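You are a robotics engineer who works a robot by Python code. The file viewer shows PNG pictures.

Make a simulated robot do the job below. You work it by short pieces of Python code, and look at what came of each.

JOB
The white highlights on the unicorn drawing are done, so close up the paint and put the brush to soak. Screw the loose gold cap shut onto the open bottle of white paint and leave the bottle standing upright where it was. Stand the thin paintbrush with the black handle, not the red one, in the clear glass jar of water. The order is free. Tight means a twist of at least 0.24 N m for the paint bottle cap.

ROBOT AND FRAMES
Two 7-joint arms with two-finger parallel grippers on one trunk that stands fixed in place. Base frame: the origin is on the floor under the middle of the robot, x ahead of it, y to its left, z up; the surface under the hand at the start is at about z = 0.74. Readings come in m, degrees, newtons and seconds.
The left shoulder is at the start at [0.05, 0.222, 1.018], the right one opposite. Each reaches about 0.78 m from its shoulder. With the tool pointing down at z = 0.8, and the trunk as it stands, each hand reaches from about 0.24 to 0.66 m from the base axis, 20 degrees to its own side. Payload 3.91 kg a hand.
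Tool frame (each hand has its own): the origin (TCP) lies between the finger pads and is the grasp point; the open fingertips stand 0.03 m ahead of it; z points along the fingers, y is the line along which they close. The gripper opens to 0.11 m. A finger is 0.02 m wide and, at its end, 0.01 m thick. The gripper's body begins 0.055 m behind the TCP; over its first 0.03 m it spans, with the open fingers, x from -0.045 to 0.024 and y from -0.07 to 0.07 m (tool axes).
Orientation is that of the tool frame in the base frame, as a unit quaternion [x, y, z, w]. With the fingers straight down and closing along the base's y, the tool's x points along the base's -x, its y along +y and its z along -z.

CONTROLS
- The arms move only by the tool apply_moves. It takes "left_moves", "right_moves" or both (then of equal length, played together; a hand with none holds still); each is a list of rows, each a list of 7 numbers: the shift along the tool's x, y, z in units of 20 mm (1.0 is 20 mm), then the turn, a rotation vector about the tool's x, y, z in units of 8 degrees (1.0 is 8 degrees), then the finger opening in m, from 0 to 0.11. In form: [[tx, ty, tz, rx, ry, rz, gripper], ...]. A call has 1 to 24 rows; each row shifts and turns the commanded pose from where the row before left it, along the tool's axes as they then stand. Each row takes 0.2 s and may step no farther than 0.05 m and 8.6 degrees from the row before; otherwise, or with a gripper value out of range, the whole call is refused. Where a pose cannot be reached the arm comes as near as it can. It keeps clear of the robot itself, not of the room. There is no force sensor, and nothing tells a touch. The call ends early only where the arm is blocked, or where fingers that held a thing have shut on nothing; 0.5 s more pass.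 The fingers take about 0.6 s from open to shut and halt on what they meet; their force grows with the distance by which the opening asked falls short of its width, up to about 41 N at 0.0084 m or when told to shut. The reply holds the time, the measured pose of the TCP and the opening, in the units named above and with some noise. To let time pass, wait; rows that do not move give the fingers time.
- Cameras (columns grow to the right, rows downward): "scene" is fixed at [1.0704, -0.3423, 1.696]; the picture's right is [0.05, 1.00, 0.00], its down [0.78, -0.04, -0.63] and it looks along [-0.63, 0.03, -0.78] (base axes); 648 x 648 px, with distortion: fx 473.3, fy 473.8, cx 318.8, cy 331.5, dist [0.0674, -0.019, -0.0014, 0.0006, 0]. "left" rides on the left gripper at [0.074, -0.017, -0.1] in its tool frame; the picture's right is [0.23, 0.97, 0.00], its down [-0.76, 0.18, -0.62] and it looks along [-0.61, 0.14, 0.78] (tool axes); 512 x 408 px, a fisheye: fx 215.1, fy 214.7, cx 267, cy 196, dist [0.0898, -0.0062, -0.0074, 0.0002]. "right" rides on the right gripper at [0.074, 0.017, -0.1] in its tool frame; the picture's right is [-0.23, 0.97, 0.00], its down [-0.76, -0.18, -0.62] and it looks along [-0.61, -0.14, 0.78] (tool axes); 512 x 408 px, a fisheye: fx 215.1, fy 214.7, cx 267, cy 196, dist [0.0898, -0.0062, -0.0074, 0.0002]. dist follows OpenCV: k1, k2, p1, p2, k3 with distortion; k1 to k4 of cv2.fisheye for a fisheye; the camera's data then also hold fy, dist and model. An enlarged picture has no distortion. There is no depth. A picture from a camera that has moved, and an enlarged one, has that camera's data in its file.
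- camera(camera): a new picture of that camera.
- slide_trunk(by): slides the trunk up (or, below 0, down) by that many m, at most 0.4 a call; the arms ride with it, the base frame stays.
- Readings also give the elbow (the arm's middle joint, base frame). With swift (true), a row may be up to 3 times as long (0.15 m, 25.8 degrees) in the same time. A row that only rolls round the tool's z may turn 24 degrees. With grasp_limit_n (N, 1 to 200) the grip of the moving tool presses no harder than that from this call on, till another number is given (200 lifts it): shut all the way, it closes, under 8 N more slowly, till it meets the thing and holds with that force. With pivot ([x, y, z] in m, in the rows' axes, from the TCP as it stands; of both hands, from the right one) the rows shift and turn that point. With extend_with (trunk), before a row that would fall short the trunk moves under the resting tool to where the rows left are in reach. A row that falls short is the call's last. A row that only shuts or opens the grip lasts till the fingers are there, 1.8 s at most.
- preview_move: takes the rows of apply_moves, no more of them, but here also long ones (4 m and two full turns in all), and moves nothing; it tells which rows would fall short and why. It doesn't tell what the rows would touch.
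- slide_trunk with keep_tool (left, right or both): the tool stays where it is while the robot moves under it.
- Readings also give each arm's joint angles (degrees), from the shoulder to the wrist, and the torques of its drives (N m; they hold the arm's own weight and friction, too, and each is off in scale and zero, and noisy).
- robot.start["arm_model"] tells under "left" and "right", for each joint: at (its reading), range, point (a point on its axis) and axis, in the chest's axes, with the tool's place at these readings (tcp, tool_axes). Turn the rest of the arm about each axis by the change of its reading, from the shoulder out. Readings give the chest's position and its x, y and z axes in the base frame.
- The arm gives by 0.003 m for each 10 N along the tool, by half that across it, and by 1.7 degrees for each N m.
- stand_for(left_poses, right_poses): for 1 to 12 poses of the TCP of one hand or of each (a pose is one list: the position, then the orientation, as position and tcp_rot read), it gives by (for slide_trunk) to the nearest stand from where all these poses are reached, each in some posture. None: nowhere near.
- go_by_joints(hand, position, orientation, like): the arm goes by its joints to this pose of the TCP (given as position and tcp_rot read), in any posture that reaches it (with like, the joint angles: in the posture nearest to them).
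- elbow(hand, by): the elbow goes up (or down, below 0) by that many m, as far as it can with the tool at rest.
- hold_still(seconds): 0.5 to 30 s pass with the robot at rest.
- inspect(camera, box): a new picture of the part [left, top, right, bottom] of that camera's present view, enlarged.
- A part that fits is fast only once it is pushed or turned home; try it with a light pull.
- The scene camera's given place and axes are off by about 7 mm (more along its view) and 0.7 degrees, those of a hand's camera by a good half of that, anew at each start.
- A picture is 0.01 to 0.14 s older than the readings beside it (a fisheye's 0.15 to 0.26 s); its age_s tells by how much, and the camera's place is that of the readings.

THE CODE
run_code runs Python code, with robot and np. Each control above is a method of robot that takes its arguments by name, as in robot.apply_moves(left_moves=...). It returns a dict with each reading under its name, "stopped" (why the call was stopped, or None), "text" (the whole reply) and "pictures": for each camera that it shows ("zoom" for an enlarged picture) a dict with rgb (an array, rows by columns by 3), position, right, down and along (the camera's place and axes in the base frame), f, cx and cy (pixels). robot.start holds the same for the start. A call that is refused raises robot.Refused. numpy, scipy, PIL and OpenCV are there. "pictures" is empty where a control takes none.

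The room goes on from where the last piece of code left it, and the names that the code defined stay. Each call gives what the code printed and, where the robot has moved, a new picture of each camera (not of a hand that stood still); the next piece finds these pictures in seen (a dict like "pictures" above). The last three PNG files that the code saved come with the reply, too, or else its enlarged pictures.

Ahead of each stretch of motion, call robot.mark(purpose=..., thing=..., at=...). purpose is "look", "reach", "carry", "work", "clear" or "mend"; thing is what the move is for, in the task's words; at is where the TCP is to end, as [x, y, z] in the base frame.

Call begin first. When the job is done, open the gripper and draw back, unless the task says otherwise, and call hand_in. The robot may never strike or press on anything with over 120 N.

Request:
begin()

```text
The code runs in /workdir/runs/start0.
t: 0.0
left_position: [0.341, -0.0008, 1.1027]
left_tcp_rot: [0.0, 1.0, 0.001, 0.0]
left_opening: 0.1098
left_joint angles: [117.6, 9.8, -69.2, 85.2, -62.2, 115.2, -93.2]
left_joint torques: [12.92, 1.49, 5.21, -1.84, -0.05, 0.05, -0.01]
left_elbow: [0.3096, 0.2569, 1.1615]
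right_position: [0.3543, -0.3021, 1.0554]
right_tcp_rot: [-0.001, 1.0, 0.0, 0.0]
right_opening: 0.1097
right_joint angles: [-8.3, 133.2, 27.7, 105.1, 135.1, -91.4, 29.8]
right_joint torques: [6.28, 6.22, 4.22, -3.64, 0.11, -0.07, 0.07]
right_elbow: [0.1005, -0.4335, 1.2248]
trunk travel left (down, up): [-0.26, 0.222]
chest position: [-0.0003, -0.0001, 1.0184]
chest axes: [[1.0, 0.0, 0.0], [0.0, 1.0, 0.0], [0.0, 0.0, 1.0]]
at 0 s; pictures: scene, right, left
```

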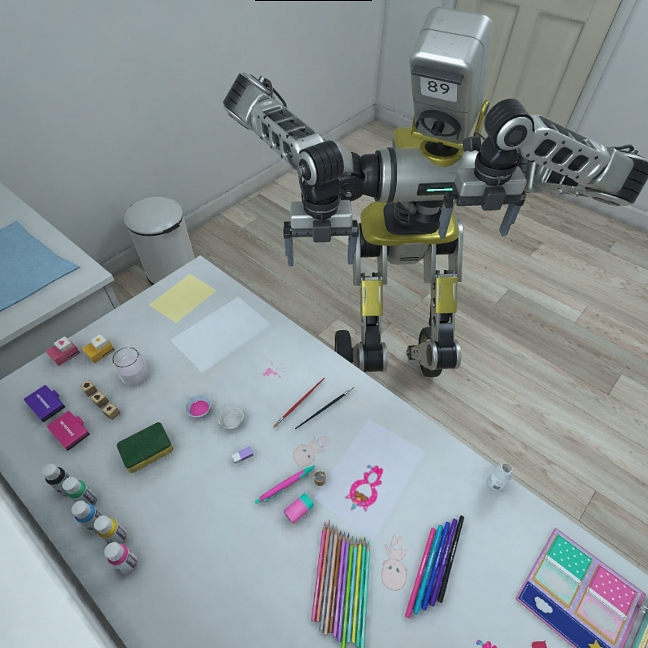

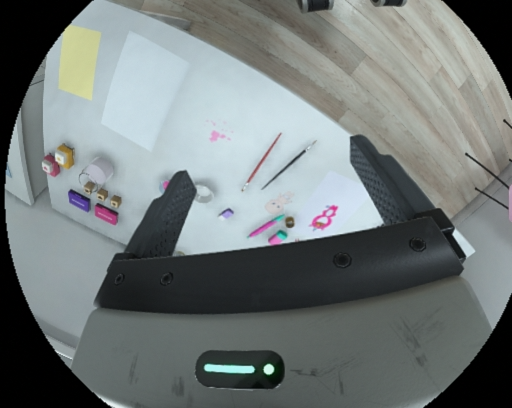

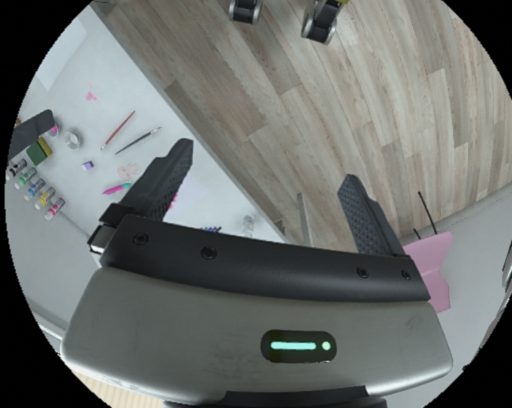

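```python
print(robot.start.keys())
print(robot.start['arm_model'])
for k,p in robot.start['pictures'].items():
    print(k,{a:b for a,b in p.items() if a!='rgb'})
from PIL import Image
Z={}
def zoom(cam,box,name):
    r=robot.inspect(camera=cam,box=box)
    p=r['pictures']['zoom']
    Z[name]=p
    Image.fromarray(p['rgb']).save(name+'.png')
    print(name,p['rgb'].shape,{a:b for a,b in p.items() if a!='rgb'})
    return p
zoom('scene',[460,435,540,515],'bottle')
zoom('scene',[270,440,350,520],'cap')
zoom('scene',[90,320,270,500],'jars')
```

```text
dict_keys(['stopped', 'text', 't', 'left_position', 'left_tcp_rot', 'left_opening', 'left_joint angles', 'left_joint torques', 'left_elbow', 'right_position', 'right_tcp_rot', 'right_opening', 'right_joint angles', 'right_joint torques', 'right_elbow', 'trunk travel left (down, up)', 'chest position', 'chest axes', 'pictures', 'arm_model'])
{'left': {'at': [117.56, 9.85, -69.19, 85.2, -62.22, 115.16, -93.16], 'range': [[-66.0, 170.0], [-23.0, 147.0], [-147.0, 147.0], [2.0, 144.0], [-164.0, 164.0], [-115.0, 115.0], [-172.0, 172.0]], 'point': [[0.05, 0.1578, 0.0], [0.05, 0.2222, 0.0], [0.128, 0.2375, 0.0407], [0.3095, 0.2547, 0.1435], [0.3316, 0.1764, 0.1911], [0.3415, -0.0005, 0.2745], [0.3415, -0.0006, 0.2195]], 'axis': [[0.0, -1.0, 0.0], [-0.4628, 0.0, 0.8865], [-0.8734, -0.171, -0.4559], [0.4864, -0.35, -0.8005], [-0.0505, 0.9035, -0.4257], [0.9984, 0.0558, 0.0], [-0.0001, 0.0006, 1.0]], 'slides': [False, False, False, False, False, False, False], 'tcp': [0.3415, -0.0006, 0.0845], 'tool_axes': [[-1.0, -0.0007, -0.0001], [-0.0007, 1.0, -0.0006], [0.0001, -0.0006, -1.0]]}, 'right': {'at': [-8.26, 133.18, 27.7, 105.1, 135.09, -91.42, 29.84], 'range': [[-66.0, 170.0], [-23.0, 147.0], [-147.0, 147.0], [2.0, 144.0], [-164.0, 164.0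], [-115.0, 115.0], [-172.0, 172.0]], 'point': [[0.05, -0.1578, 0.0], [0.05, -0.2222, 0.0], [0.0588, -0.2873, 0.0605], [0.0977, -0.4329, 0.2057], [0.1844, -0.3995, 0.2222], [0.3543, -0.3021, 0.227], [0.3543, -0.3022, 0.172]], 'axis': [[0.0, -1.0, 0.0], [-0.9896, 0.0, 0.1436], [0.0983, -0.7292, 0.6772], [-0.3673, 0.6059, 0.7057], [0.8674, 0.4971, 0.0247], [0.4972, -0.8676, 0.0001], [0.0001, -0.0001, -1.0]], 'slides': [False, False, False, False, False, False, False], 'tcp': [0.3543, -0.3022, 0.037], 'tool_axes': [[-1.0, 0.0004, -0.0001], [0.0004, 1.0, -0.0001], [0.0001, -0.0001, -1.0]]}}
scene {'position': array([ 1.0704, -0.3423,  1.696 ]), 'right': array([0.0495, 0.9988, 0.    ]), 'down': array([ 0.7769, -0.0385, -0.6284]), 'along': array([-0.6277,  0.0311, -0.7779]), 'f': 473.3, 'cx': 318.8, 'cy': 331.5, 'fy': 473.8, 'dist': array([ 0.0674, -0.019 , -0.0014,  0.0006,  0.    ]), 'model': 'radial', 'age_s': 0.049}
right {'position': array([ 0.2811, -0.2847,  1.1548]), 'right': array([ 0.2275,  0.9738, -0.0014]), 'down': array([ 0.7621, -0.1771,  0.6228]), 'along': array([ 0.6062, -0.1427, -0.7824]), 'f': 215.1, 'cx': 267.0, 'cy': 196.0, 'fy': 214.7, 'dist': array([ 0.0898, -0.0062, -0.0074,  0.0002]), 'model': 'fisheye', 'age_s': 0.2}
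left {'position': array([ 0.2677, -0.0179,  1.2025]), 'right': array([-2.277e-01,  9.738e-01, -9.000e-04]), 'down': array([0.7611, 0.1785, 0.6236]), 'along': array([ 0.6074,  0.1413, -0.7818]), 'f': 215.1, 'cx': 267.0, 'cy': 196.0, 'fy': 214.7, 'dist': array([ 0.0898, -0.0062, -0.0074,  0.0002]), 'model': 'fisheye', 'age_s': 0.186}
bottle (648, 648, 3) {'position': array([ 1.0704, -0.3423,  1.696 ]), 'right': array([0.0495, 0.9988, 0.    ]), 'down': array([ 0.7769, -0.0385, -0.6284]), 'along': array([-0.6277,  0.0311, -0.7779]), 'f': 3883.6, 'cx': -1139.8, 'cy': -836.7, 'age_s': 0.049}
cap (648, 648, 3) {'position': array([ 1.0704, -0.3423,  1.696 ]), 'right': array([0.0495, 0.9988, 0.    ]), 'down': array([ 0.7769, -0.0385, -0.6284]), 'along': array([-0.6277,  0.0311, -0.7779]), 'f': 3844.9, 'cx': 395.3, 'cy': -873.5, 'age_s': 0.049}
jars (648, 648, 3) {'position': array([ 1.0704, -0.3423,  1.696 ]), 'right': array([0.0495, 0.9988, 0.    ]), 'down': array([ 0.7769, -0.0385, -0.6284]), 'along': array([-0.6277,  0.0311, -0.7779]), 'f': 1717.8, 'cx': 821.4, 'cy': 41.4, 'age_s': 0.049}
at 0 s; pictures: bottle.png, cap.png, jars.png
```

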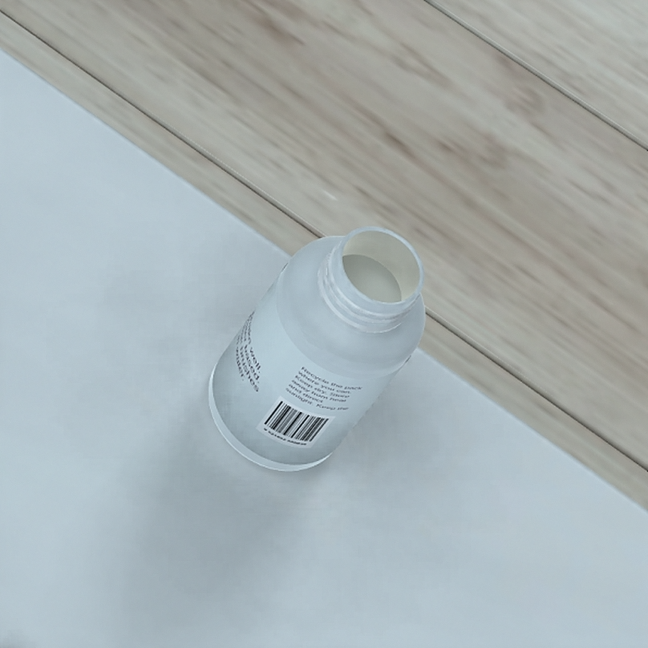

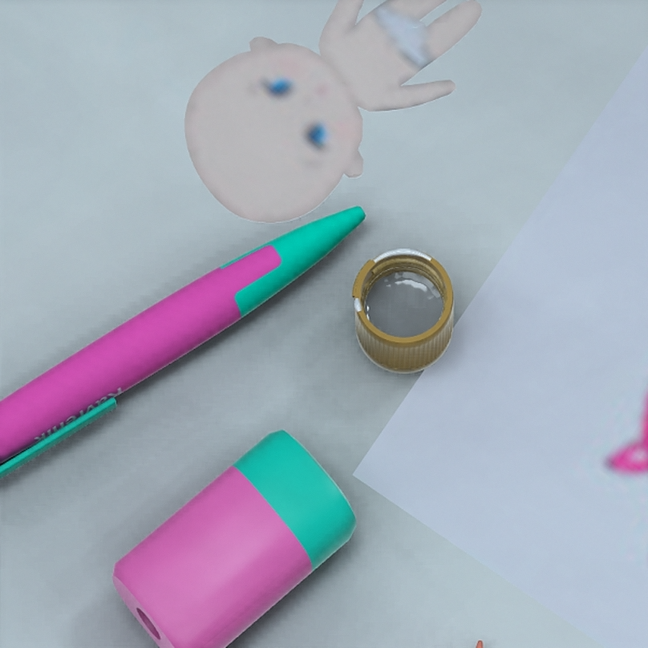

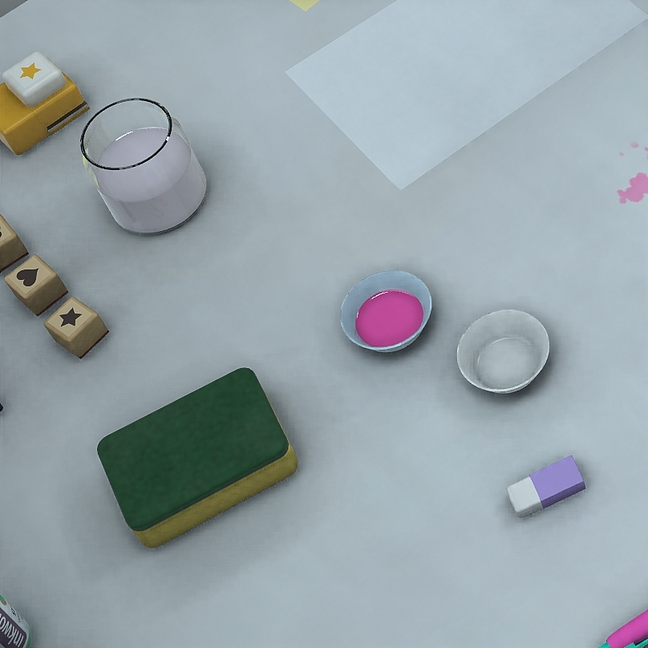

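```python
zoom('scene',[262,355,362,455],'brush')
zoom('right',[230,120,330,220],'rbrush')
zoom('right',[260,195,320,255],'rcap')
```

```text
brush (648, 648, 3) {'position': array([ 1.0704, -0.3423,  1.696 ]), 'right': array([0.0495, 0.9988, 0.    ]), 'down': array([ 0.7769, -0.0385, -0.6284]), 'along': array([-0.6277,  0.0311, -0.7779]), 'f': 3068.0, 'cx': 368.0, 'cy': -150.6, 'age_s': 0.049}
rbrush (512, 512, 3) {'position': array([ 0.2811, -0.2847,  1.1548]), 'right': array([ 0.2275,  0.9738, -0.0014]), 'down': array([ 0.7621, -0.1771,  0.6228]), 'along': array([ 0.6062, -0.1427, -0.7824]), 'f': 1049.0, 'cx': 187.6, 'cy': 391.8, 'age_s': 0.2}
rcap (512, 512, 3) {'position': array([ 0.2811, -0.2847,  1.1548]), 'right': array([ 0.2275,  0.9738, -0.0014]), 'down': array([ 0.7621, -0.1771,  0.6228]), 'along': array([ 0.6062, -0.1427, -0.7824]), 'f': 1773.3, 'cx': 58.8, 'cy': 7.8, 'age_s': 0.2}
at 0 s; pictures: brush.png, rbrush.png, rcap.png
```

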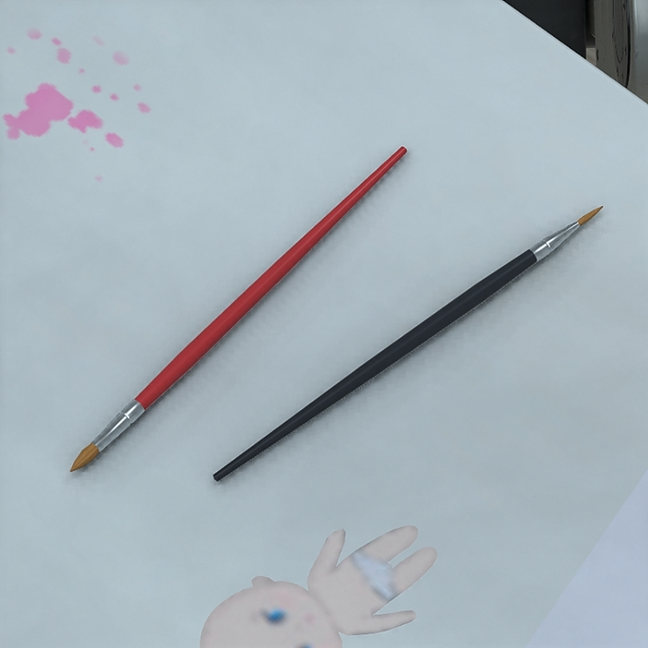

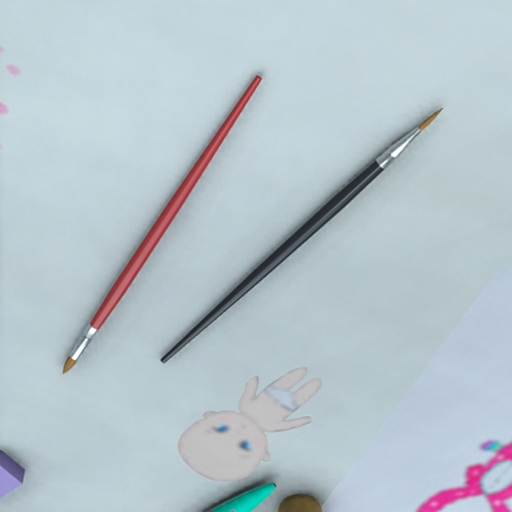

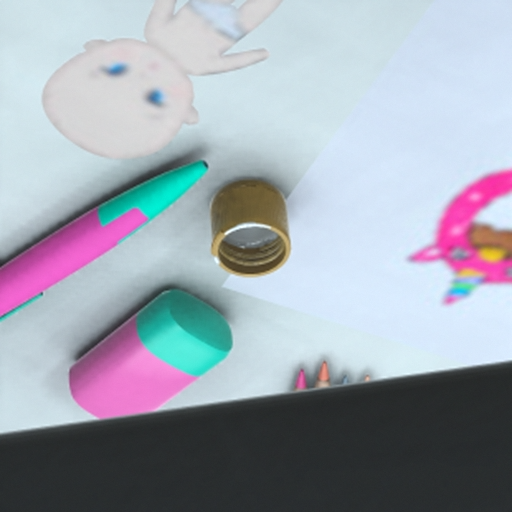

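```python
zoom('scene',[95,330,165,400],'jar')
zoom('right',[65,140,125,200],'rjar')
zoom('left',[222,198,278,254],'lbottle')
```

```text
jar (648, 648, 3) {'position': array([ 1.0704, -0.3423,  1.696 ]), 'right': array([0.0495, 0.9988, 0.    ]), 'down': array([ 0.7769, -0.0385, -0.6284]), 'along': array([-0.6277,  0.0311, -0.7779]), 'f': 4417.4, 'cx': 2067.5, 'cy': 13.3, 'age_s': 0.049}
rjar (512, 512, 3) {'position': array([ 0.2811, -0.2847,  1.1548]), 'right': array([ 0.2275,  0.9738, -0.0014]), 'down': array([ 0.7621, -0.1771,  0.6228]), 'along': array([ 0.6062, -0.1427, -0.7824]), 'f': 1007.5, 'cx': 1259.0, 'cy': 418.7, 'age_s': 0.2}
lbottle (512, 512, 3) {'position': array([ 0.2677, -0.0179,  1.2025]), 'right': array([-2.277e-01,  9.738e-01, -9.000e-04]), 'down': array([0.7611, 0.1785, 0.6236]), 'along': array([ 0.6074,  0.1413, -0.7818]), 'f': 1906.0, 'cx': 411.8, 'cy': -18.2, 'age_s': 0.186}
at 0 s; pictures: jar.png, rjar.png, lbottle.png
```

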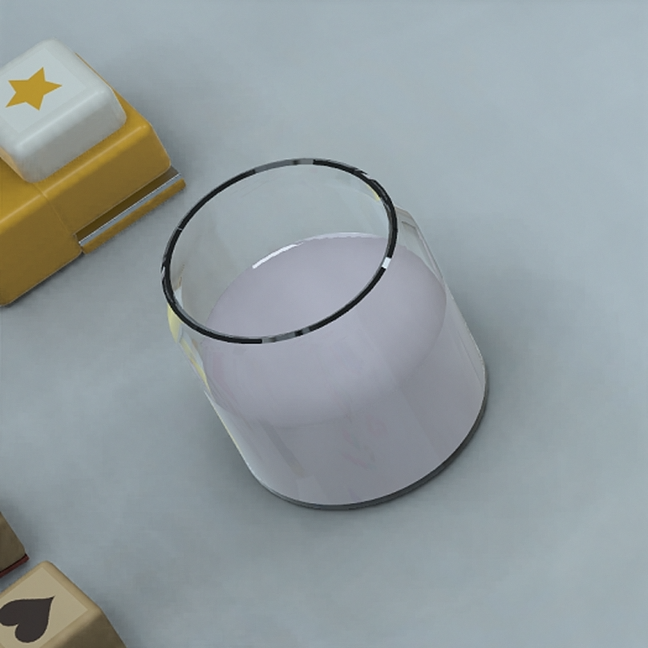

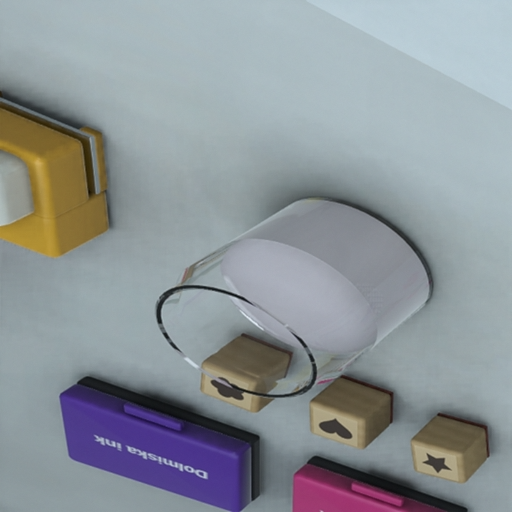

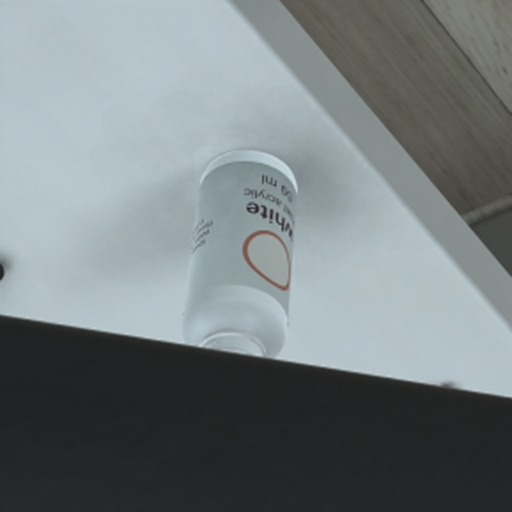

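```python
import cv2
from scipy.spatial.transform import Rotation as Rot
np.set_printoptions(precision=4,suppress=True,linewidth=160)
def ray(p,u,v):
    if 'model' in p:
        K=np.array([[p['f'],0,p['cx']],[0,p['fy'],p['cy']],[0,0,1]])
        pt=np.array([[[u,v]]],float)
        if p['model']=='fisheye':
            x,y=cv2.fisheye.undistortPoints(pt,K,np.array(p['dist']))[0,0]
        else:
            x,y=cv2.undistortPoints(pt,K,np.array(p['dist']))[0,0]
    else:
        x=(u-p['cx'])/p['f'];y=(v-p['cy'])/p['f']
    d=x*np.array(p['right'])+y*np.array(p['down'])+np.array(p['along'])
    return np.array(p['position'],float),d/np.linalg.norm(d)
def onz(p,u,v,z):
    o,d=ray(p,u,v); return o+d*(z-o[2])/d[2]
def tri(*obs):
    A=np.zeros((3,3));b=np.zeros(3);R=[]
    for p,u,v in obs:
        o,d=ray(p,u,v);M=np.eye(3)-np.outer(d,d);A+=M;b+=M@o;R.append((o,M))
    X=np.linalg.solve(A,b)
    return X,[round(float(np.linalg.norm(M@(X-o))),4) for o,M in R]
def proj(p,X):
    X=np.atleast_2d(X)-np.array(p['position'])
    c=np.stack([X@p['right'],X@p['down'],X@p['along']],1)
    if 'model' in p:
        K=np.array([[p['f'],0,p['cx']],[0,p['fy'],p['cy']],[0,0,1]])
        if p['model']=='fisheye':
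            return cv2.fisheye.projectPoints(c[None],np.zeros(3),np.zeros(3),K,np.array(p['dist']))[0][0]
        return cv2.projectPoints(c,np.zeros(3),np.zeros(3),K,np.array(p['dist']))[0][:,0]
    return np.stack([p['cx']+p['f']*c[:,0]/c[:,2],p['cy']+p['f']*c[:,1]/c[:,2]],1)
print('brush tip',tri((Z['brush'],603,206),(Z['rbrush'],443,107)))
print('brush end',tri((Z['brush'],215,478),(Z['rbrush'],163,360)))
print('ferrule',tri((Z['brush'],534,255),(Z['rbrush'],380,165)))
print('red tip',tri((Z['brush'],70,472),(Z['rbrush'],63,374)))
print('red end',tri((Z['brush'],405,149),(Z['rbrush'],259,77)))
print('cap rim',tri((Z['cap'],403,296),(Z['rcap'],251,250)))
print('paper corner',tri((Z['cap'],353,473),(Z['rcap'],222,287)))
print('eye',tri((Z['cap'],317,134),(Z['rcap'],156,96)))
print('eye',tri((Z['cap'],279,88),(Z['rcap'],117,69)))
print('pen tip',tri((Z['cap'],364,212),(Z['rcap'],207,164)))
print('jar rim',tri((Z['jar'],279,251),(Z['rjar'],236,341)))
S=robot.start['pictures']
for n,(u,v) in dict(c0=(200,256),c1=(648,569),c2=(0,379),c3=(0,465),c4=(125,648)).items():
    print(n,onz(S['scene'],u,v,0.74))
print('bottle base',onz(Z['bottle'],281,405,0.74),onz(Z['lbottle'],249,185,0.74))
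```

```text
brush tip (array([ 0.4755, -0.2256,  0.7477]), [0.0018, 0.0018])
brush end (array([ 0.5766, -0.3684,  0.7448]), [0.0018, 0.0018])
ferrule (array([ 0.4953, -0.253 ,  0.748 ]), [0.0012, 0.0012])
red tip (array([ 0.5728, -0.418 ,  0.7463]), [0.0017, 0.0017])
red end (array([ 0.4466, -0.2961,  0.7462]), [0.0016, 0.0016])
cap rim (array([ 0.6938, -0.3204,  0.7631]), [0.0013, 0.0013])
paper corner (array([ 0.7304, -0.3347,  0.7431]), [0.0013, 0.0013])
eye (array([ 0.6408, -0.34  ,  0.743 ]), [0.0016, 0.0016])
eye (array([ 0.6273, -0.3496,  0.743 ]), [0.0016, 0.0016])
pen tip (array([ 0.6659, -0.3289,  0.7503]), [0.0014, 0.0014])
jar rim (array([ 0.4117, -0.7498,  0.8116]), [0.0016, 0.0016])
c0 [-0.0048 -0.6412  0.74  ]
c1 [0.8777 0.2603 0.74  ]
c2 [ 0.4058 -1.0587  0.74  ]
c3 [ 0.6213 -0.9803  0.74  ]
c4 [ 0.955  -0.6576  0.74  ]
bottle base [0.7176 0.0329 0.74  ] [0.7255 0.032  0.74  ]
at 0 s; pictures: none, as the robot has not moved
```

```python
zoom('scene',[265,165,375,275],'rgrip')
zoom('scene',[420,120,540,240],'lgrip')
zoom('right',[320,115,450,245],'rfinger')
```

```text
rgrip (648, 648, 3) {'position': array([ 1.0704, -0.3423,  1.696 ]), 'right': array([0.0495, 0.9988, 0.    ]), 'down': array([ 0.7769, -0.0385, -0.6284]), 'along': array([-0.6277,  0.0311, -0.7779]), 'f': 2794.5, 'cx': 316.8, 'cy': 976.6, 'age_s': 0.049}
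lgrip (648, 648, 3) {'position': array([ 1.0704, -0.3423,  1.696 ]), 'right': array([0.0495, 0.9988, 0.    ]), 'down': array([ 0.7769, -0.0385, -0.6284]), 'along': array([-0.6277,  0.0311, -0.7779]), 'f': 2598.7, 'cx': -546.3, 'cy': 1140.5, 'age_s': 0.049}
rfinger (512, 512, 3) {'position': array([ 0.2811, -0.2847,  1.1548]), 'right': array([ 0.2275,  0.9738, -0.0014]), 'down': array([ 0.7621, -0.1771,  0.6228]), 'along': array([ 0.6062, -0.1427, -0.7824]), 'f': 604.3, 'cx': -151.7, 'cy': 316.8, 'age_s': 0.2}
at 0 s; pictures: rgrip.png, lgrip.png, rfinger.png
```

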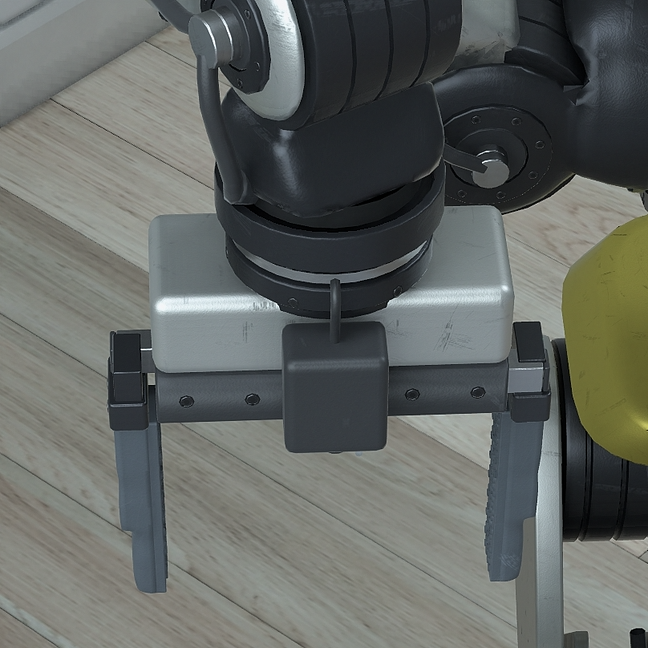

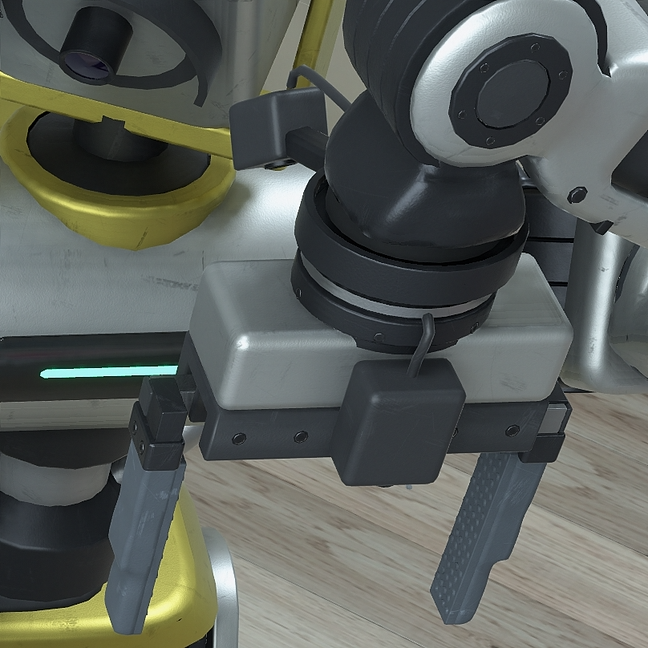

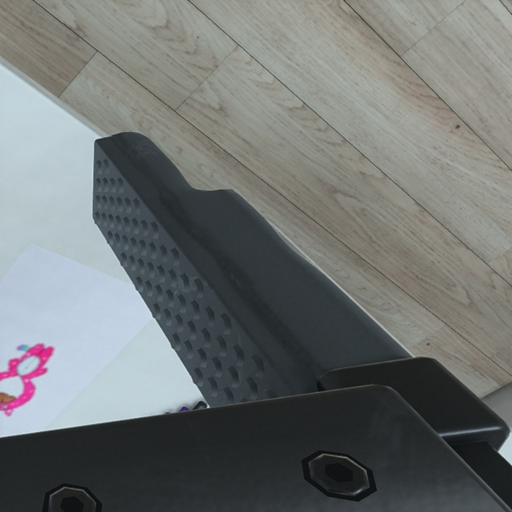

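```python
st=robot.start
def pose(r,h):
    return np.array(r[h+'_position'],float),Rot.from_quat(r[h+'_tcp_rot']).as_matrix()
pR,RR=pose(st,'right')
for uv in [(95,140),(94,215),(300,392),(208,405)]:
    o,d=ray(Z['rfinger'],*uv)
    o=RR.T@(o-pR);d=RR.T@d
    print(uv,o+d*(0.055-o[1])/d[1])
AM=st['arm_model']
def fk(h,q,chest_z=1.0184,full=False):
    m=AM[h];R=np.eye(3);t=np.zeros(3);pts=[];axs=[]
    for i in range(7):
        a=np.array(m['axis'][i]);a=a/np.linalg.norm(a);p=np.array(m['point'][i])
        pts.append(R@p+t);axs.append(R@a)
        Ri=Rot.from_rotvec(a*np.radians(q[i]-m['at'][i])).as_matrix()
        t=R@(p-Ri@p)+t;R=R@Ri
    off=np.array([0,0,chest_z])
    P=R@np.array(m['tcp'])+t+off
    T=R@np.array(m['tool_axes']).T
    if full: return P,T,np.array(pts)+off,np.array(axs)
    return P,T
def ik(h,P,T,q0,cz=1.0184,it=200,margin=3):
    q=np.array(q0,float);rg=np.array(AM[h]['range'])
    for k in range(it):
        p,t,pts,axs=fk(h,q,cz,True)
        e=np.r_[P-p,0.2*Rot.from_matrix(T@t.T).as_rotvec()]
        if np.linalg.norm(e)<1e-4:break
        J=np.vstack([np.cross(axs,p-pts).T,0.2*axs.T])
        free=np.ones(7,bool)
        for _ in range(3):
            Jf=J*free
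            dq=np.degrees(Jf.T@np.linalg.solve(Jf@Jf.T+1e-4*np.eye(6),e))
            bad=((q<=rg[:,0]+margin+1e-6)&(dq<0))|((q>=rg[:,1]-margin-1e-6)&(dq>0))
            if not bad.any():break
            free&=~bad
        dq*=min(1,10/max(1e-9,abs(dq).max()))
        q=np.clip(q+dq,rg[:,0]+margin,rg[:,1]-margin)
    return q,np.linalg.norm(e)
print(fk('right',st['right_joint angles']))
# overlay finger outlines
from PIL import ImageDraw
def overlay(p,lines,name,scale=1):
    im=Image.fromarray(p['rgb'])
    if scale!=1: im=im.resize((im.width*scale,im.height*scale),Image.BICUBIC)
    d=ImageDraw.Draw(im)
    for L in lines:
        uv=(proj(p,np.array(L))+0.5)*scale-0.5
        d.line([tuple(x) for x in uv],fill=(255,0,0),width=1)
    im.save(name+'.png')
def fingers(r,h):
    P,T=pose(r,h);w=r[h+'_opening']/2;out=[]
    for s in(-1,1):
        out.append([P+T@np.array(v) for v in [(-.01,s*w,-.03),(-.01,s*w,.03),(.01,s*w,.03),(.01,s*w,-.03)]])
    return out
overlay(Z['rgrip'],fingers(st,'right'),'o1');overlay(Z['lgrip'],fingers(st,'left'),'o2');overlay(Z['rfinger'],fingers(st,'right'),'o3')
```

```text
(95, 140) [0.0148 0.055  0.0188]
(94, 215) [-0.0027  0.055   0.0186]
(300, 392) [ 0.015   0.055  -0.0523]
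(208, 405) [-0.0049  0.055  -0.0361]
(array([ 0.3544, -0.3021,  1.0552]), array([[-1.    , -0.0004, -0.0004],
       [-0.0004,  1.    , -0.0001],
       [ 0.0004, -0.0001, -1.    ]]))
at 0 s; pictures: o1.png, o2.png, o3.png
```

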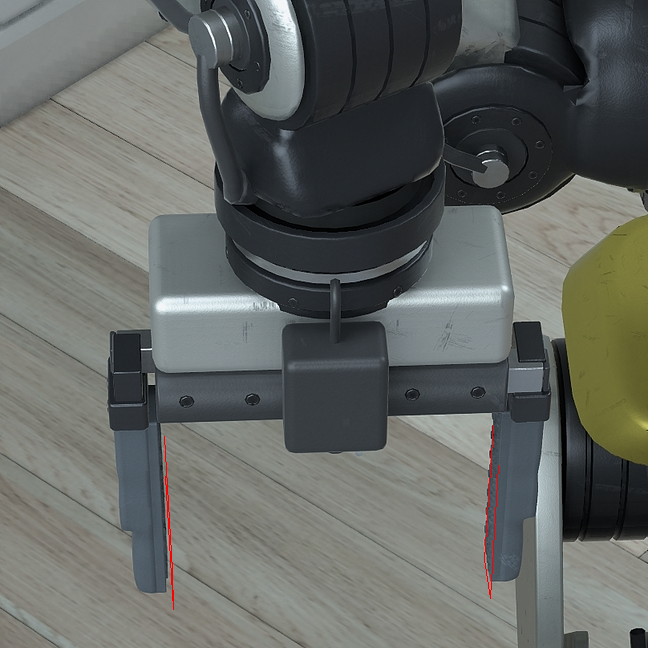

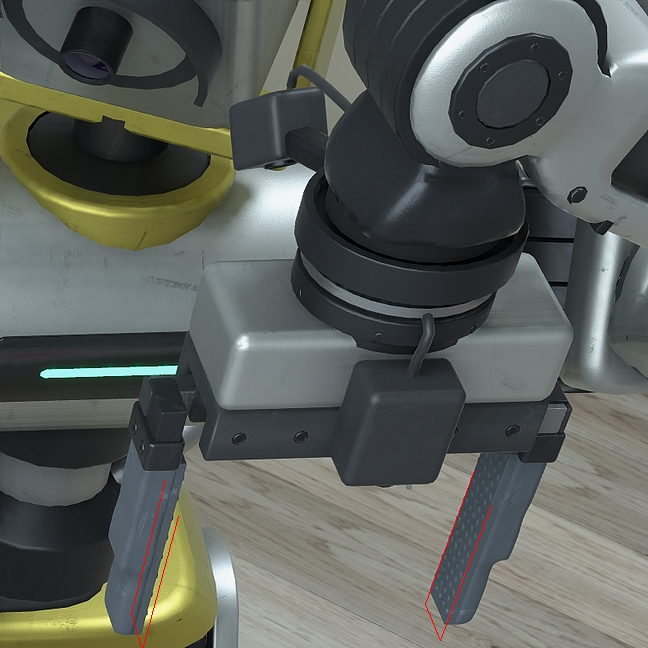

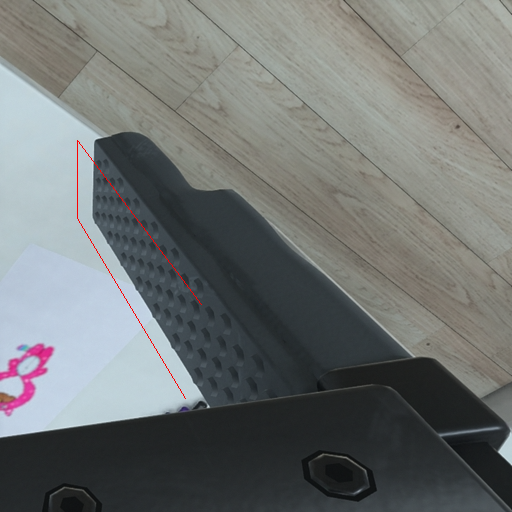

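```python
last=st
def zm(cam,box,name,save=False):
    r=robot.inspect(camera=cam,box=[int(round(b)) for b in box])
    p=r['pictures']['zoom'];p['cam']=cam;p['read']={k:v for k,v in last.items() if k not in('pictures','arm_model')}
    Z[name]=p
    if save: Image.fromarray(p['rgb']).save(name+'.png')
    return p
r=robot.inspect(camera='right',box=[100,100,200,200]);print(r.keys(),r['text'])
def tips(r,h,s):
    P,T=pose(r,h);w=r[h+'_opening']/2
    return np.array([P+T@np.array(v) for v in [(.01,s*w,.03),(-.01,s*w,.03)]])
def sheet(names,out,cols=2,size=512):
    rows=(len(names)+cols-1)//cols
    im=Image.new('RGB',(cols*size,rows*size))
    for i,n in enumerate(names):
        a=Image.fromarray(Z[n]['rgb'])
        if a.width!=size:a=a.resize((size,size))
        im.paste(a,((i%cols)*size,(i//cols)*size))
    im.save(out+'.png')
nm=[];ns=[]
for h in('right','left'):
    for s in(-1,1):
        c=proj(S[h],tips(st,h,s)).mean(0)
        n=f't_{h}{s}';zm(h,[c[0]-32,c[1]-32,c[0]+32,c[1]+32],n);nm.append(n)
        print(n,proj(Z[n],tips(st,h,s)).ravel())
        c=proj(S['scene'],tips(st,h,s)).mean(0)
        n=f's_{h}{s}';zm('scene',[c[0]-20,c[1]-20,c[0]+20,c[1]+20],n);ns.append(n)
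        print(n,proj(Z[n],tips(st,h,s)).ravel())
sheet(nm,'a');sheet(ns,'b',size=648)
```

```text
dict_keys(['stopped', 'text', '3.60 times; it has an f, cx and cy of its own', 'pictures']) 3.60 times; it has an f, cx and cy of its own
t_right-1 [228.0789 179.4917 314.4457 339.1048]
s_right-1 [328.1466 266.9774 331.1551 375.5527]
t_right1 [237.9337 180.1664 237.7673 367.2102]
s_right1 [313.5886 268.1745 327.6712 375.96  ]
t_left-1 [275.1623 177.1659 275.6633 363.6998]
s_left-1 [311.4854 273.9352 345.914  378.9339]
t_left1 [284.1342 184.3212 198.0184 343.9476]
s_left1 [309.2253 268.1667 354.9768 372.4165]
at 0 s; pictures: a.png, b.png
```

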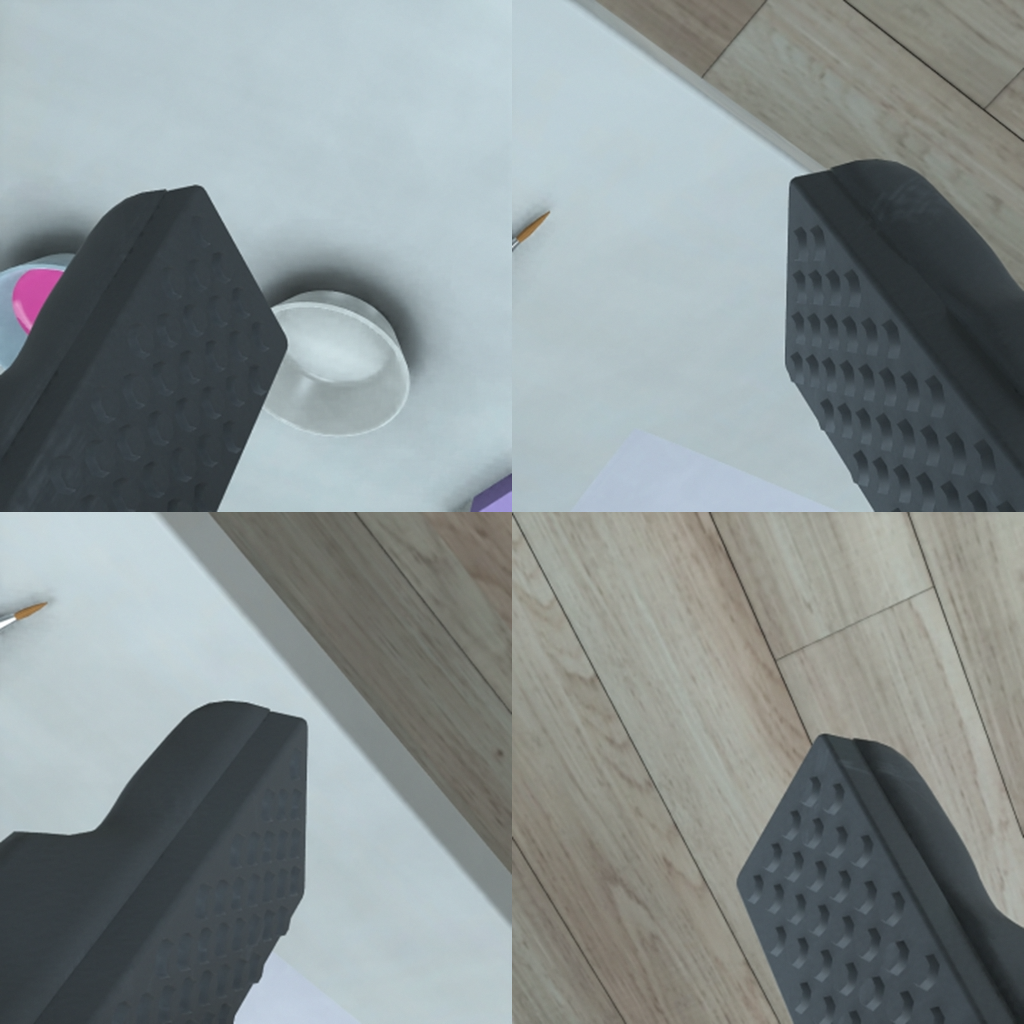

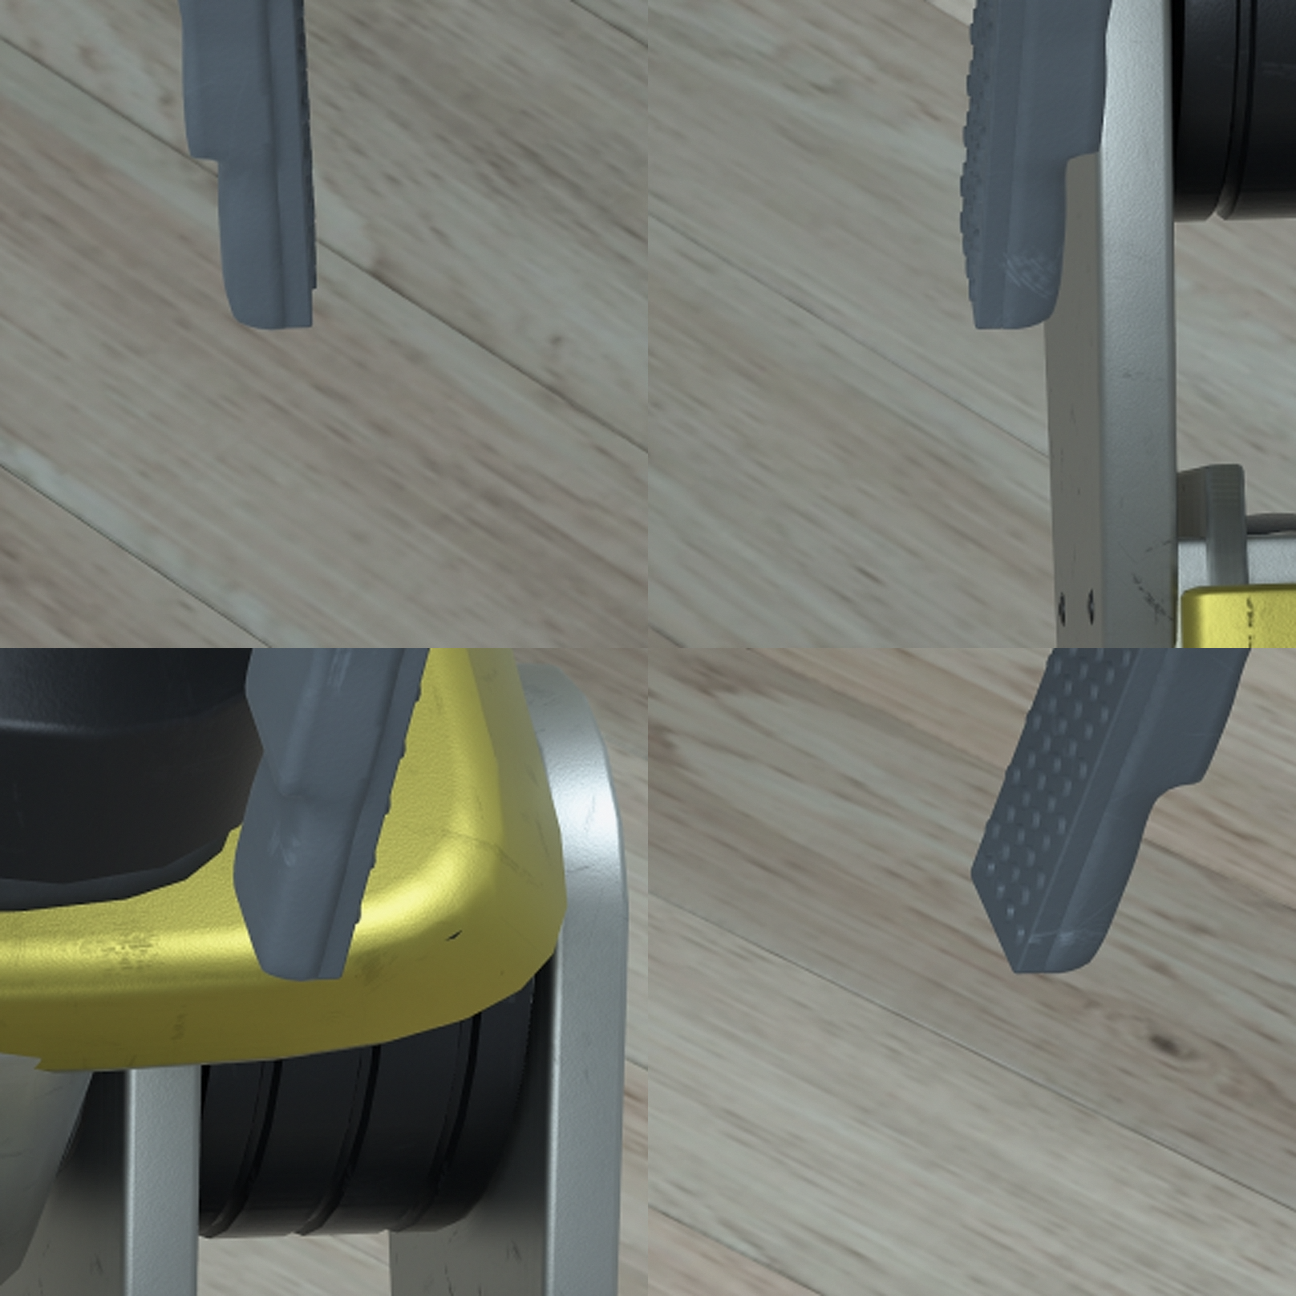

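```python
import time
from scipy.optimize import least_squares
CAL={c:np.zeros(6) for c in('scene','right','left')}
def cor(p,cam=None,cal=None):
    cam=cam or p['cam'];c=(cal or CAL)[cam]
    R=np.array([p['right'],p['down'],p['along']]).T
    R2=R@Rot.from_rotvec(c[3:]).as_matrix()
    q=dict(p);q['position']=np.array(p['position'])+R@c[:3];q['right'],q['down'],q['along']=R2.T
    return q
for n,c in dict(bottle='scene',cap='scene',jars='scene',brush='scene',jar='scene',rbrush='right',rcap='right',rjar='right',lbottle='left').items(): Z[n]['cam']=c
def rect(p,X,half,res):
    g=np.arange(-half,half+1)*res
    xx,yy=np.meshgrid(g,g)
    P=np.stack([xx.ravel()+X[0],yy.ravel()+X[1],np.full(xx.size,X[2])],1)
    uv=proj(p,P).astype(np.float32).reshape(len(g),len(g),2)
    sc=np.linalg.norm(uv[half,half+1]-uv[half,half])
    im=p['rgb'].astype(np.float32)
    if sc>1.5: im=cv2.GaussianBlur(im,(0,0),sc*0.4)
    return cv2.remap(im,uv[...,0],uv[...,1],cv2.INTER_LINEAR,borderMode=cv2.BORDER_REPLICATE)
def feat(a):
    return cv2.GaussianBlur(a,(0,0),1.2)-cv2.GaussianBlur(a,(0,0),6)
TZ=0.743
LM={}
def boxfor(p,X,r,minpx=24):
    uv=proj(p,np.array([X+[a*r,b*r,0] for a in(-1,1) for b in(-1,1)]))
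    c=(uv.min(0)+uv.max(0))/2;h=max(minpx/2,(uv.max(0)-uv.min(0)).max()/2+1)
    return [c[0]-h,c[1]-h,c[0]+h,c[1]+h]
t0=time.time()
for n,(u,v,z,r) in dict(splat=(272,372,TZ,.028),doll=(308,451,TZ,.02),uni1=(374,476,TZ,.022),uni2=(362,497,TZ,.025),doll2=(395,556,TZ,.025),yel1=(215,291,TZ,.015),yel2=(174,323,TZ,.02),yel3=(189,273,TZ,.02),pap1=(201,373,TZ,.02),pap2=(270,325,TZ,.02),pap3=(369,419,TZ,.02),pap4=(424,451,TZ,.02),
    f1=(520,330,0,.08),f2=(560,400,0,.08),f3=(600,330,0,.08),f4=(490,410,0,.08),f5=(580,470,0,.08),f6=(260,230,0,.08),f7=(560,270,0,.08),f8=(310,300,0,.06)).items():
    X=onz(S['scene'],u,v,z)
    p=zm('scene',boxfor(S['scene'],X,r*1.2),'lm_'+n)
    LM[n]=dict(X=X,r=r,p=p,uv=proj(p,X)[0])
print(time.time()-t0)
OBS=[]
def observe(cam,view,tag,names=None,thr=0.75):
    H,W=view['rgb'].shape[:2];v=cor(view,cam)
    for n,L in LM.items():
        if names and n not in names: continue
        z=0 if n[0]=='f' else TZ
        ps=cor(L['p']);X=onz(ps,*L['uv'],z)
        d=X-v['position'];d/=np.linalg.norm(d)
        if d@v['along']<0.5 or d[2]>-0.3: continue
        b=boxfor(v,X,L['r']*1.6)
        if b[0]<0 or b[1]<0 or b[2]>W or b[3]>H or (b[1]+b[3])/2>250: continue
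        try:p=zm(cam,b,'tmp')
        except robot.Refused as e: continue
        res=L['r']/50
        A=feat(rect(ps,X,50,res));B=feat(rect(cor(p),X,80,res))
        m=cv2.matchTemplate(B,A,cv2.TM_CCOEFF_NORMED);_,mx,_,(i,j)=cv2.minMaxLoc(m)
        if mx<thr or min(i,j)<1 or max(i,j)>59: continue
        di=0.5*(m[j,i-1]-m[j,i+1])/(m[j,i-1]-2*mx+m[j,i+1]);dj=0.5*(m[j-1,i]-m[j+1,i])/(m[j-1,i]-2*mx+m[j+1,i])
        off=np.array([(i+di-30)*res,(j+dj-30)*res,0])
        uv=proj(cor(p),X+off)[0]
        OBS.append((n,tag,{k:x for k,x in p.items() if k!='rgb'},uv));print(tag,n,round(mx,2),(off[:2]*1000).round(1))
observe('right',S['right'],'r0',thr=0.6);observe('left',S['left'],'l0',thr=0.6)
print(time.time()-t0)
```

```text
32.28368401527405
r0 splat 0.99 [1.  3.6]
r0 doll 0.95 [0.5 2.8]
r0 uni1 0.97 [0.5 2.5]
r0 uni2 0.96 [0.  2.3]
r0 yel1 0.97 [1.5 4.9]
r0 yel2 0.97 [0.9 5.5]
r0 pap1 0.8 [1.1 5.1]
r0 pap2 0.81 [2.  4.5]
r0 pap3 0.81 [1.7 3. ]
r0 f5 0.95 [ 2.2 12.3]
l0 splat 0.97 [ 1.6 11.7]
l0 doll 0.94 [-1.3  8. ]
l0 pap4 0.79 [1.7 4.3]
l0 f2 0.97 [14.3 13. ]
l0 f4 0.87 [12.4 13.2]
l0 f5 0.97 [14.6 11. ]
65.0472822189331
at 0 s; pictures: 062_zoom.png, 063_zoom.png, 064_zoom.png
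```

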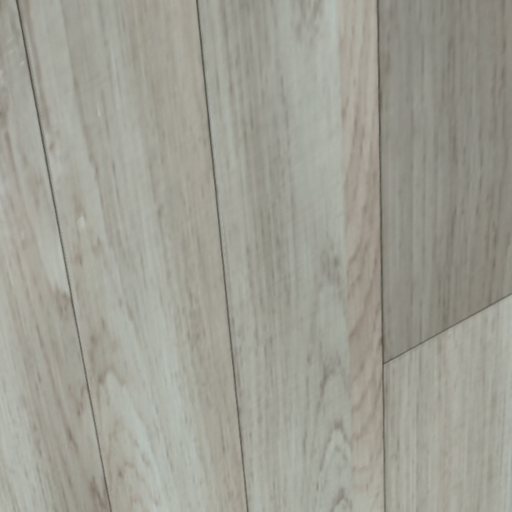

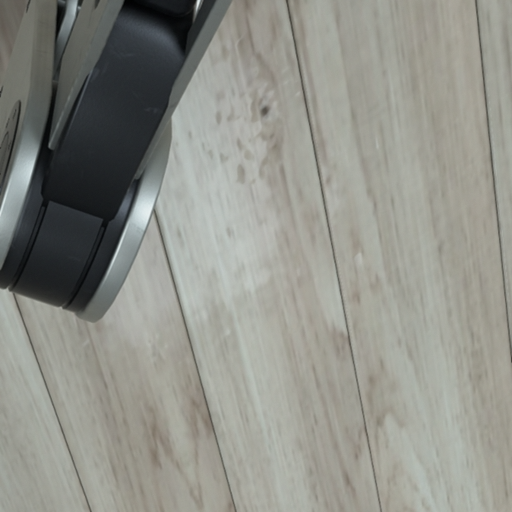

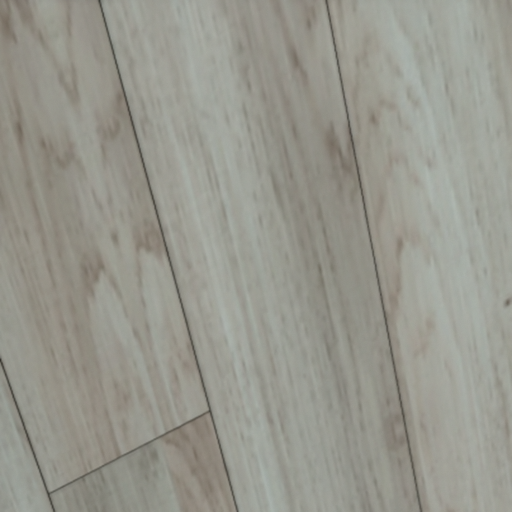

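```python
TIP=[] # (zoom name, hand, side, xsign, u,v, tag)
for n,h,s,a,b in [('t_right-1','right',-1,(202,184),(288,345)),('t_right1','right',1,(278,178),(273,366)),('t_left-1','left',-1,(308,207),(305,382)),('t_left1','left',1,(309,220),(224,371))]:
    TIP+= [(n,h,s,1,*a,h[0]+'0'),(n,h,s,-1,*b,h[0]+'0')]
TIP+=[('s_right-1','right',-1,-1,311,327,'r0'),('s_right1','right',1,-1,327,328,'r0'),('s_left-1','left',-1,-1,342,331,'l0'),('s_left1','left',1,1,323,225,'l0'),('s_left1','left',1,-1,367,325,'l0')]
FING=np.array([0.01,0.001,0.027]);NU={}
def bundle(verbose=True):
    global TZ,FING,NU
    tags=sorted({o[1] for o in OBS}|{t[6] for t in TIP})
    def f(x):
        cal=dict(scene=x[0:6],right=x[6:12],left=x[12:18]);tz=x[18];fg=x[19:22]
        nu={t:x[22+6*i:28+6*i] for i,t in enumerate(tags)}
        r=[]
        for n,tag,p,uv in OBS:
            L=LM[n];X=onz(cor(L['p'],cal=cal),*L['uv'],0 if n[0]=='f' else tz)
            q=cor(cor(p,cal=cal),cal={p['cam']:nu[tag]})
            dist=np.linalg.norm(X-q['position'])
            r+=list((proj(q,X)[0]-uv)/p['f']*dist/(0.001 if n[0]=='f' else 0.0003))
        for n,h,s,xs,u,v,tag in TIP:
            p=Z[n];P,T=pose(p['read'],h)
            X=P+T@np.array([xs*fg[0],s*(p['read'][h+'_opening']/2+fg[1]),fg[2]])
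            q=cor(p,cal=cal);dist=np.linalg.norm(X-q['position'])
            r+=list((proj(q,X)[0]-[u,v])/p['f']*dist/(0.00025 if p['cam']==h else 0.0005))
        nd=len(r)
        r+=list(x[0:3]/[.004,.004,.007])+list(x[3:6]/np.radians(.45))
        for k in(6,12): r+=list(x[k:k+3]/[.0025,.0025,.004])+list(x[k+3:k+6]/np.radians(.3))
        r+=[(tz-.74)/.004,(fg[0]-.01)/.002,(fg[1])/.001,(fg[2]-.03)/.003]
        for t in tags: r+=list(nu[t][:3]/.0003)+list(nu[t][3:]/np.radians(.08))
        f.nd=nd
        return np.array(r)
    x0=np.r_[CAL['scene'],CAL['right'],CAL['left'],TZ,FING,np.zeros(6*len(tags))]
    s=least_squares(f,x0,x_scale=1e-3,loss='soft_l1',f_scale=2,diff_step=None)
    x=s.x;sd=np.sqrt(np.diag(np.linalg.inv(s.jac.T@s.jac)))
    for i,c in enumerate(('scene','right','left')):
        CAL[c]=x[6*i:6*i+6].copy();print(c,(x[6*i:6*i+3]*1e3).round(1),np.degrees(x[6*i+3:6*i+6]).round(2),'sd',(sd[6*i:6*i+3]*1e3).round(1),np.degrees(sd[6*i+3:6*i+6]).round(2))
    TZ=x[18];FING=x[19:22];NU={t:x[22+6*i:28+6*i] for i,t in enumerate(tags)}
    print('TZ',TZ,sd[18],'finger',FING,sd[19:22],'rms',np.sqrt(np.mean(s.fun[:f.nd]**2)),'max',abs(s.fun[:f.nd]).max())
    return s
s=bundle()
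print(s.fun.round(1))
def C(n): return cor(Z[n])
print('brush tip',tri((C('brush'),603,206),(C('rbrush'),443,107)))
print('brush end',tri((C('brush'),215,478),(C('rbrush'),163,360)))
print('cap rim',tri((C('cap'),403,296),(C('rcap'),251,250)))
print('jar rim',tri((C('jar'),279,251),(C('rjar'),236,341)))
```

```text
scene [-0.6  2.4  4.8] [-0.13  0.13 -0.08] sd [1.2 1.5 1.7] [0.05 0.06 0.06]
right [-0.5 -1.5  4.9] [-0.36  0.09 -0.25] sd [0.3 0.9 1.1] [0.09 0.09 0.08]
left [-3.  -1.7 -3.3] [ 0.06  0.11 -0.54] sd [0.3 0.9 1.2] [0.1  0.1  0.08]
TZ 0.7413757682774924 0.0012833813151191611 finger [0.0097 0.0009 0.0293] [0.0001 0.0002 0.0014] rms 0.6973720755416117 max 3.0552640570874776
[ 1.2  0.3  0.3 -0.5 -0.3  0.6 -0.3  0.4  0.5  0.2  0.2  1.3 -3.1 -1.8 -1.2 -1.5  0.5 -0.3 -0.1 -0.1 -0.1  0.1  0.5  0.3 -0.9 -0.1  0.2  1.  -0.5 -0.3  0.5
 -1.1 -0.2  0.3  0.8 -0.3 -0.  -0.   0.   0.4  0.2 -0.5 -0.1 -0.3  0.1  0.6 -0.  -0.1 -0.2 -0.1 -0.2 -0.1 -0.8 -0.1 -0.3 -0.3 -0.1  0.1 -0.1  0.6  0.7 -0.3
  0.3 -0.2 -0.2 -0.6  1.2 -1.2  0.3 -0.8 -1.2 -0.7 -0.8  0.2  0.4 -1.8  0.3 -0.1  0.9 -0.2 -0.4  0.3  0.1 -0.2 -0.  -0.9 -0.8 -0.6 -0.2  0.  -0.5 -0.3]
brush tip (array([ 0.479 , -0.2254,  0.7446]), [0.0003, 0.0003])
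brush end (array([ 0.5802, -0.3676,  0.7433]), [0.0005, 0.0005])
cap rim (array([ 0.6968, -0.3196,  0.7618]), [0.0003, 0.0003])
jar rim (array([ 0.4169, -0.7457,  0.8113]), [0.0001, 0.0001])
at 0 s; pictures: none, as the robot has not moved
```

```python
def circ(c,r,ax=(0,0,1),n=73):
    ax=np.array(ax,float);ax/=np.linalg.norm(ax);a=np.cross(ax,[1,0.01,0.02]);a/=np.linalg.norm(a);b=np.cross(ax,a)
    t=np.linspace(0,2*np.pi,n);return np.array(c)+r*(np.outer(np.cos(t),a)+np.outer(np.sin(t),b))
def fitc(p,pts,z):
    P=np.array([onz(p,u,v,z) for u,v in pts])[:,:2]
    s=least_squares(lambda x:np.linalg.norm(P-x[:2],axis=1)-x[2],np.r_[P.mean(0),0.01],x_scale=1e-3);return s.x
bb=fitc(C('bottle'),[(209,392),(213,420),(228,445),(255,464),(285,471),(315,465),(335,451),(213,370)],TZ+.001);print('bottle base',bb)
print('left view',fitc(C('lbottle'),[(200,181),(210,162),(228,152),(250,149),(275,156),(292,172),(298,190)],TZ+.001))
for h in(.07,.075,.08,.085,.09): print(h,fitc(C('bottle'),[(335,260),(345,237),(372,226),(402,235),(420,256),(422,283),(408,305),(385,312),(358,302),(341,283)],TZ+h))
print('cap rim',fitc(C('cap'),[(353,295),(365,264),(404,249),(440,263),(454,294),(441,327),(404,343),(367,329)],0.7618))
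print('cap base',fitc(C('cap'),[(357,335),(370,359),(404,374),(437,360),(452,335)],TZ+.001))
print('cap rim r',fitc(C('rcap'),[(211,249),(222,230),(251,221),(280,230),(291,249),(279,270),(251,278),(222,269)],0.7618))
print('jar rim',fitc(C('jar'),[(161,277),(185,215),(250,169),(310,158),(370,177),(397,225),(378,283),(315,331),(250,344),(190,326)],0.8113))
print('jar base',fitc(C('jar'),[(262,487),(300,506),(345,511),(400,497),(450,463),(482,418),(489,380)],TZ+.001))
print('jar base r',fitc(C('rjar'),[(305,198),(340,200),(380,216),(415,245),(433,280),(430,299)],TZ+.001))
zm('scene',[300,385,350,435],'brushmid',True)
zm('scene',[485,455,525,495],'bot2',True)
zm('scene',[305,463,335,493],'cap2',True)
print(Z['brushmid']['f'],Z['bot2']['f'],Z['cap2']['f'])
```

```text
bottle base [0.7223 0.0301 0.0163]
left view [0.7213 0.03   0.0165]
0.07 [0.7155 0.0372 0.0105]
0.075 [0.7175 0.035  0.0104]
0.08 [0.7195 0.0329 0.0104]
0.085 [0.7216 0.0307 0.0103]
0.09 [0.7236 0.0285 0.0103]
cap rim [ 0.6966 -0.3198  0.0124]
cap base [ 0.6969 -0.3195  0.0122]
cap rim r [ 0.6969 -0.3192  0.0128]
jar rim [ 0.4164 -0.7457  0.028 ]
jar base [ 0.4164 -0.7458  0.0314]
jar base r [ 0.4183 -0.7451  0.0311]
6140.8 7636.5 7636.5
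at 0 s; pictures: brushmid.png, bot2.png, cap2.png
```

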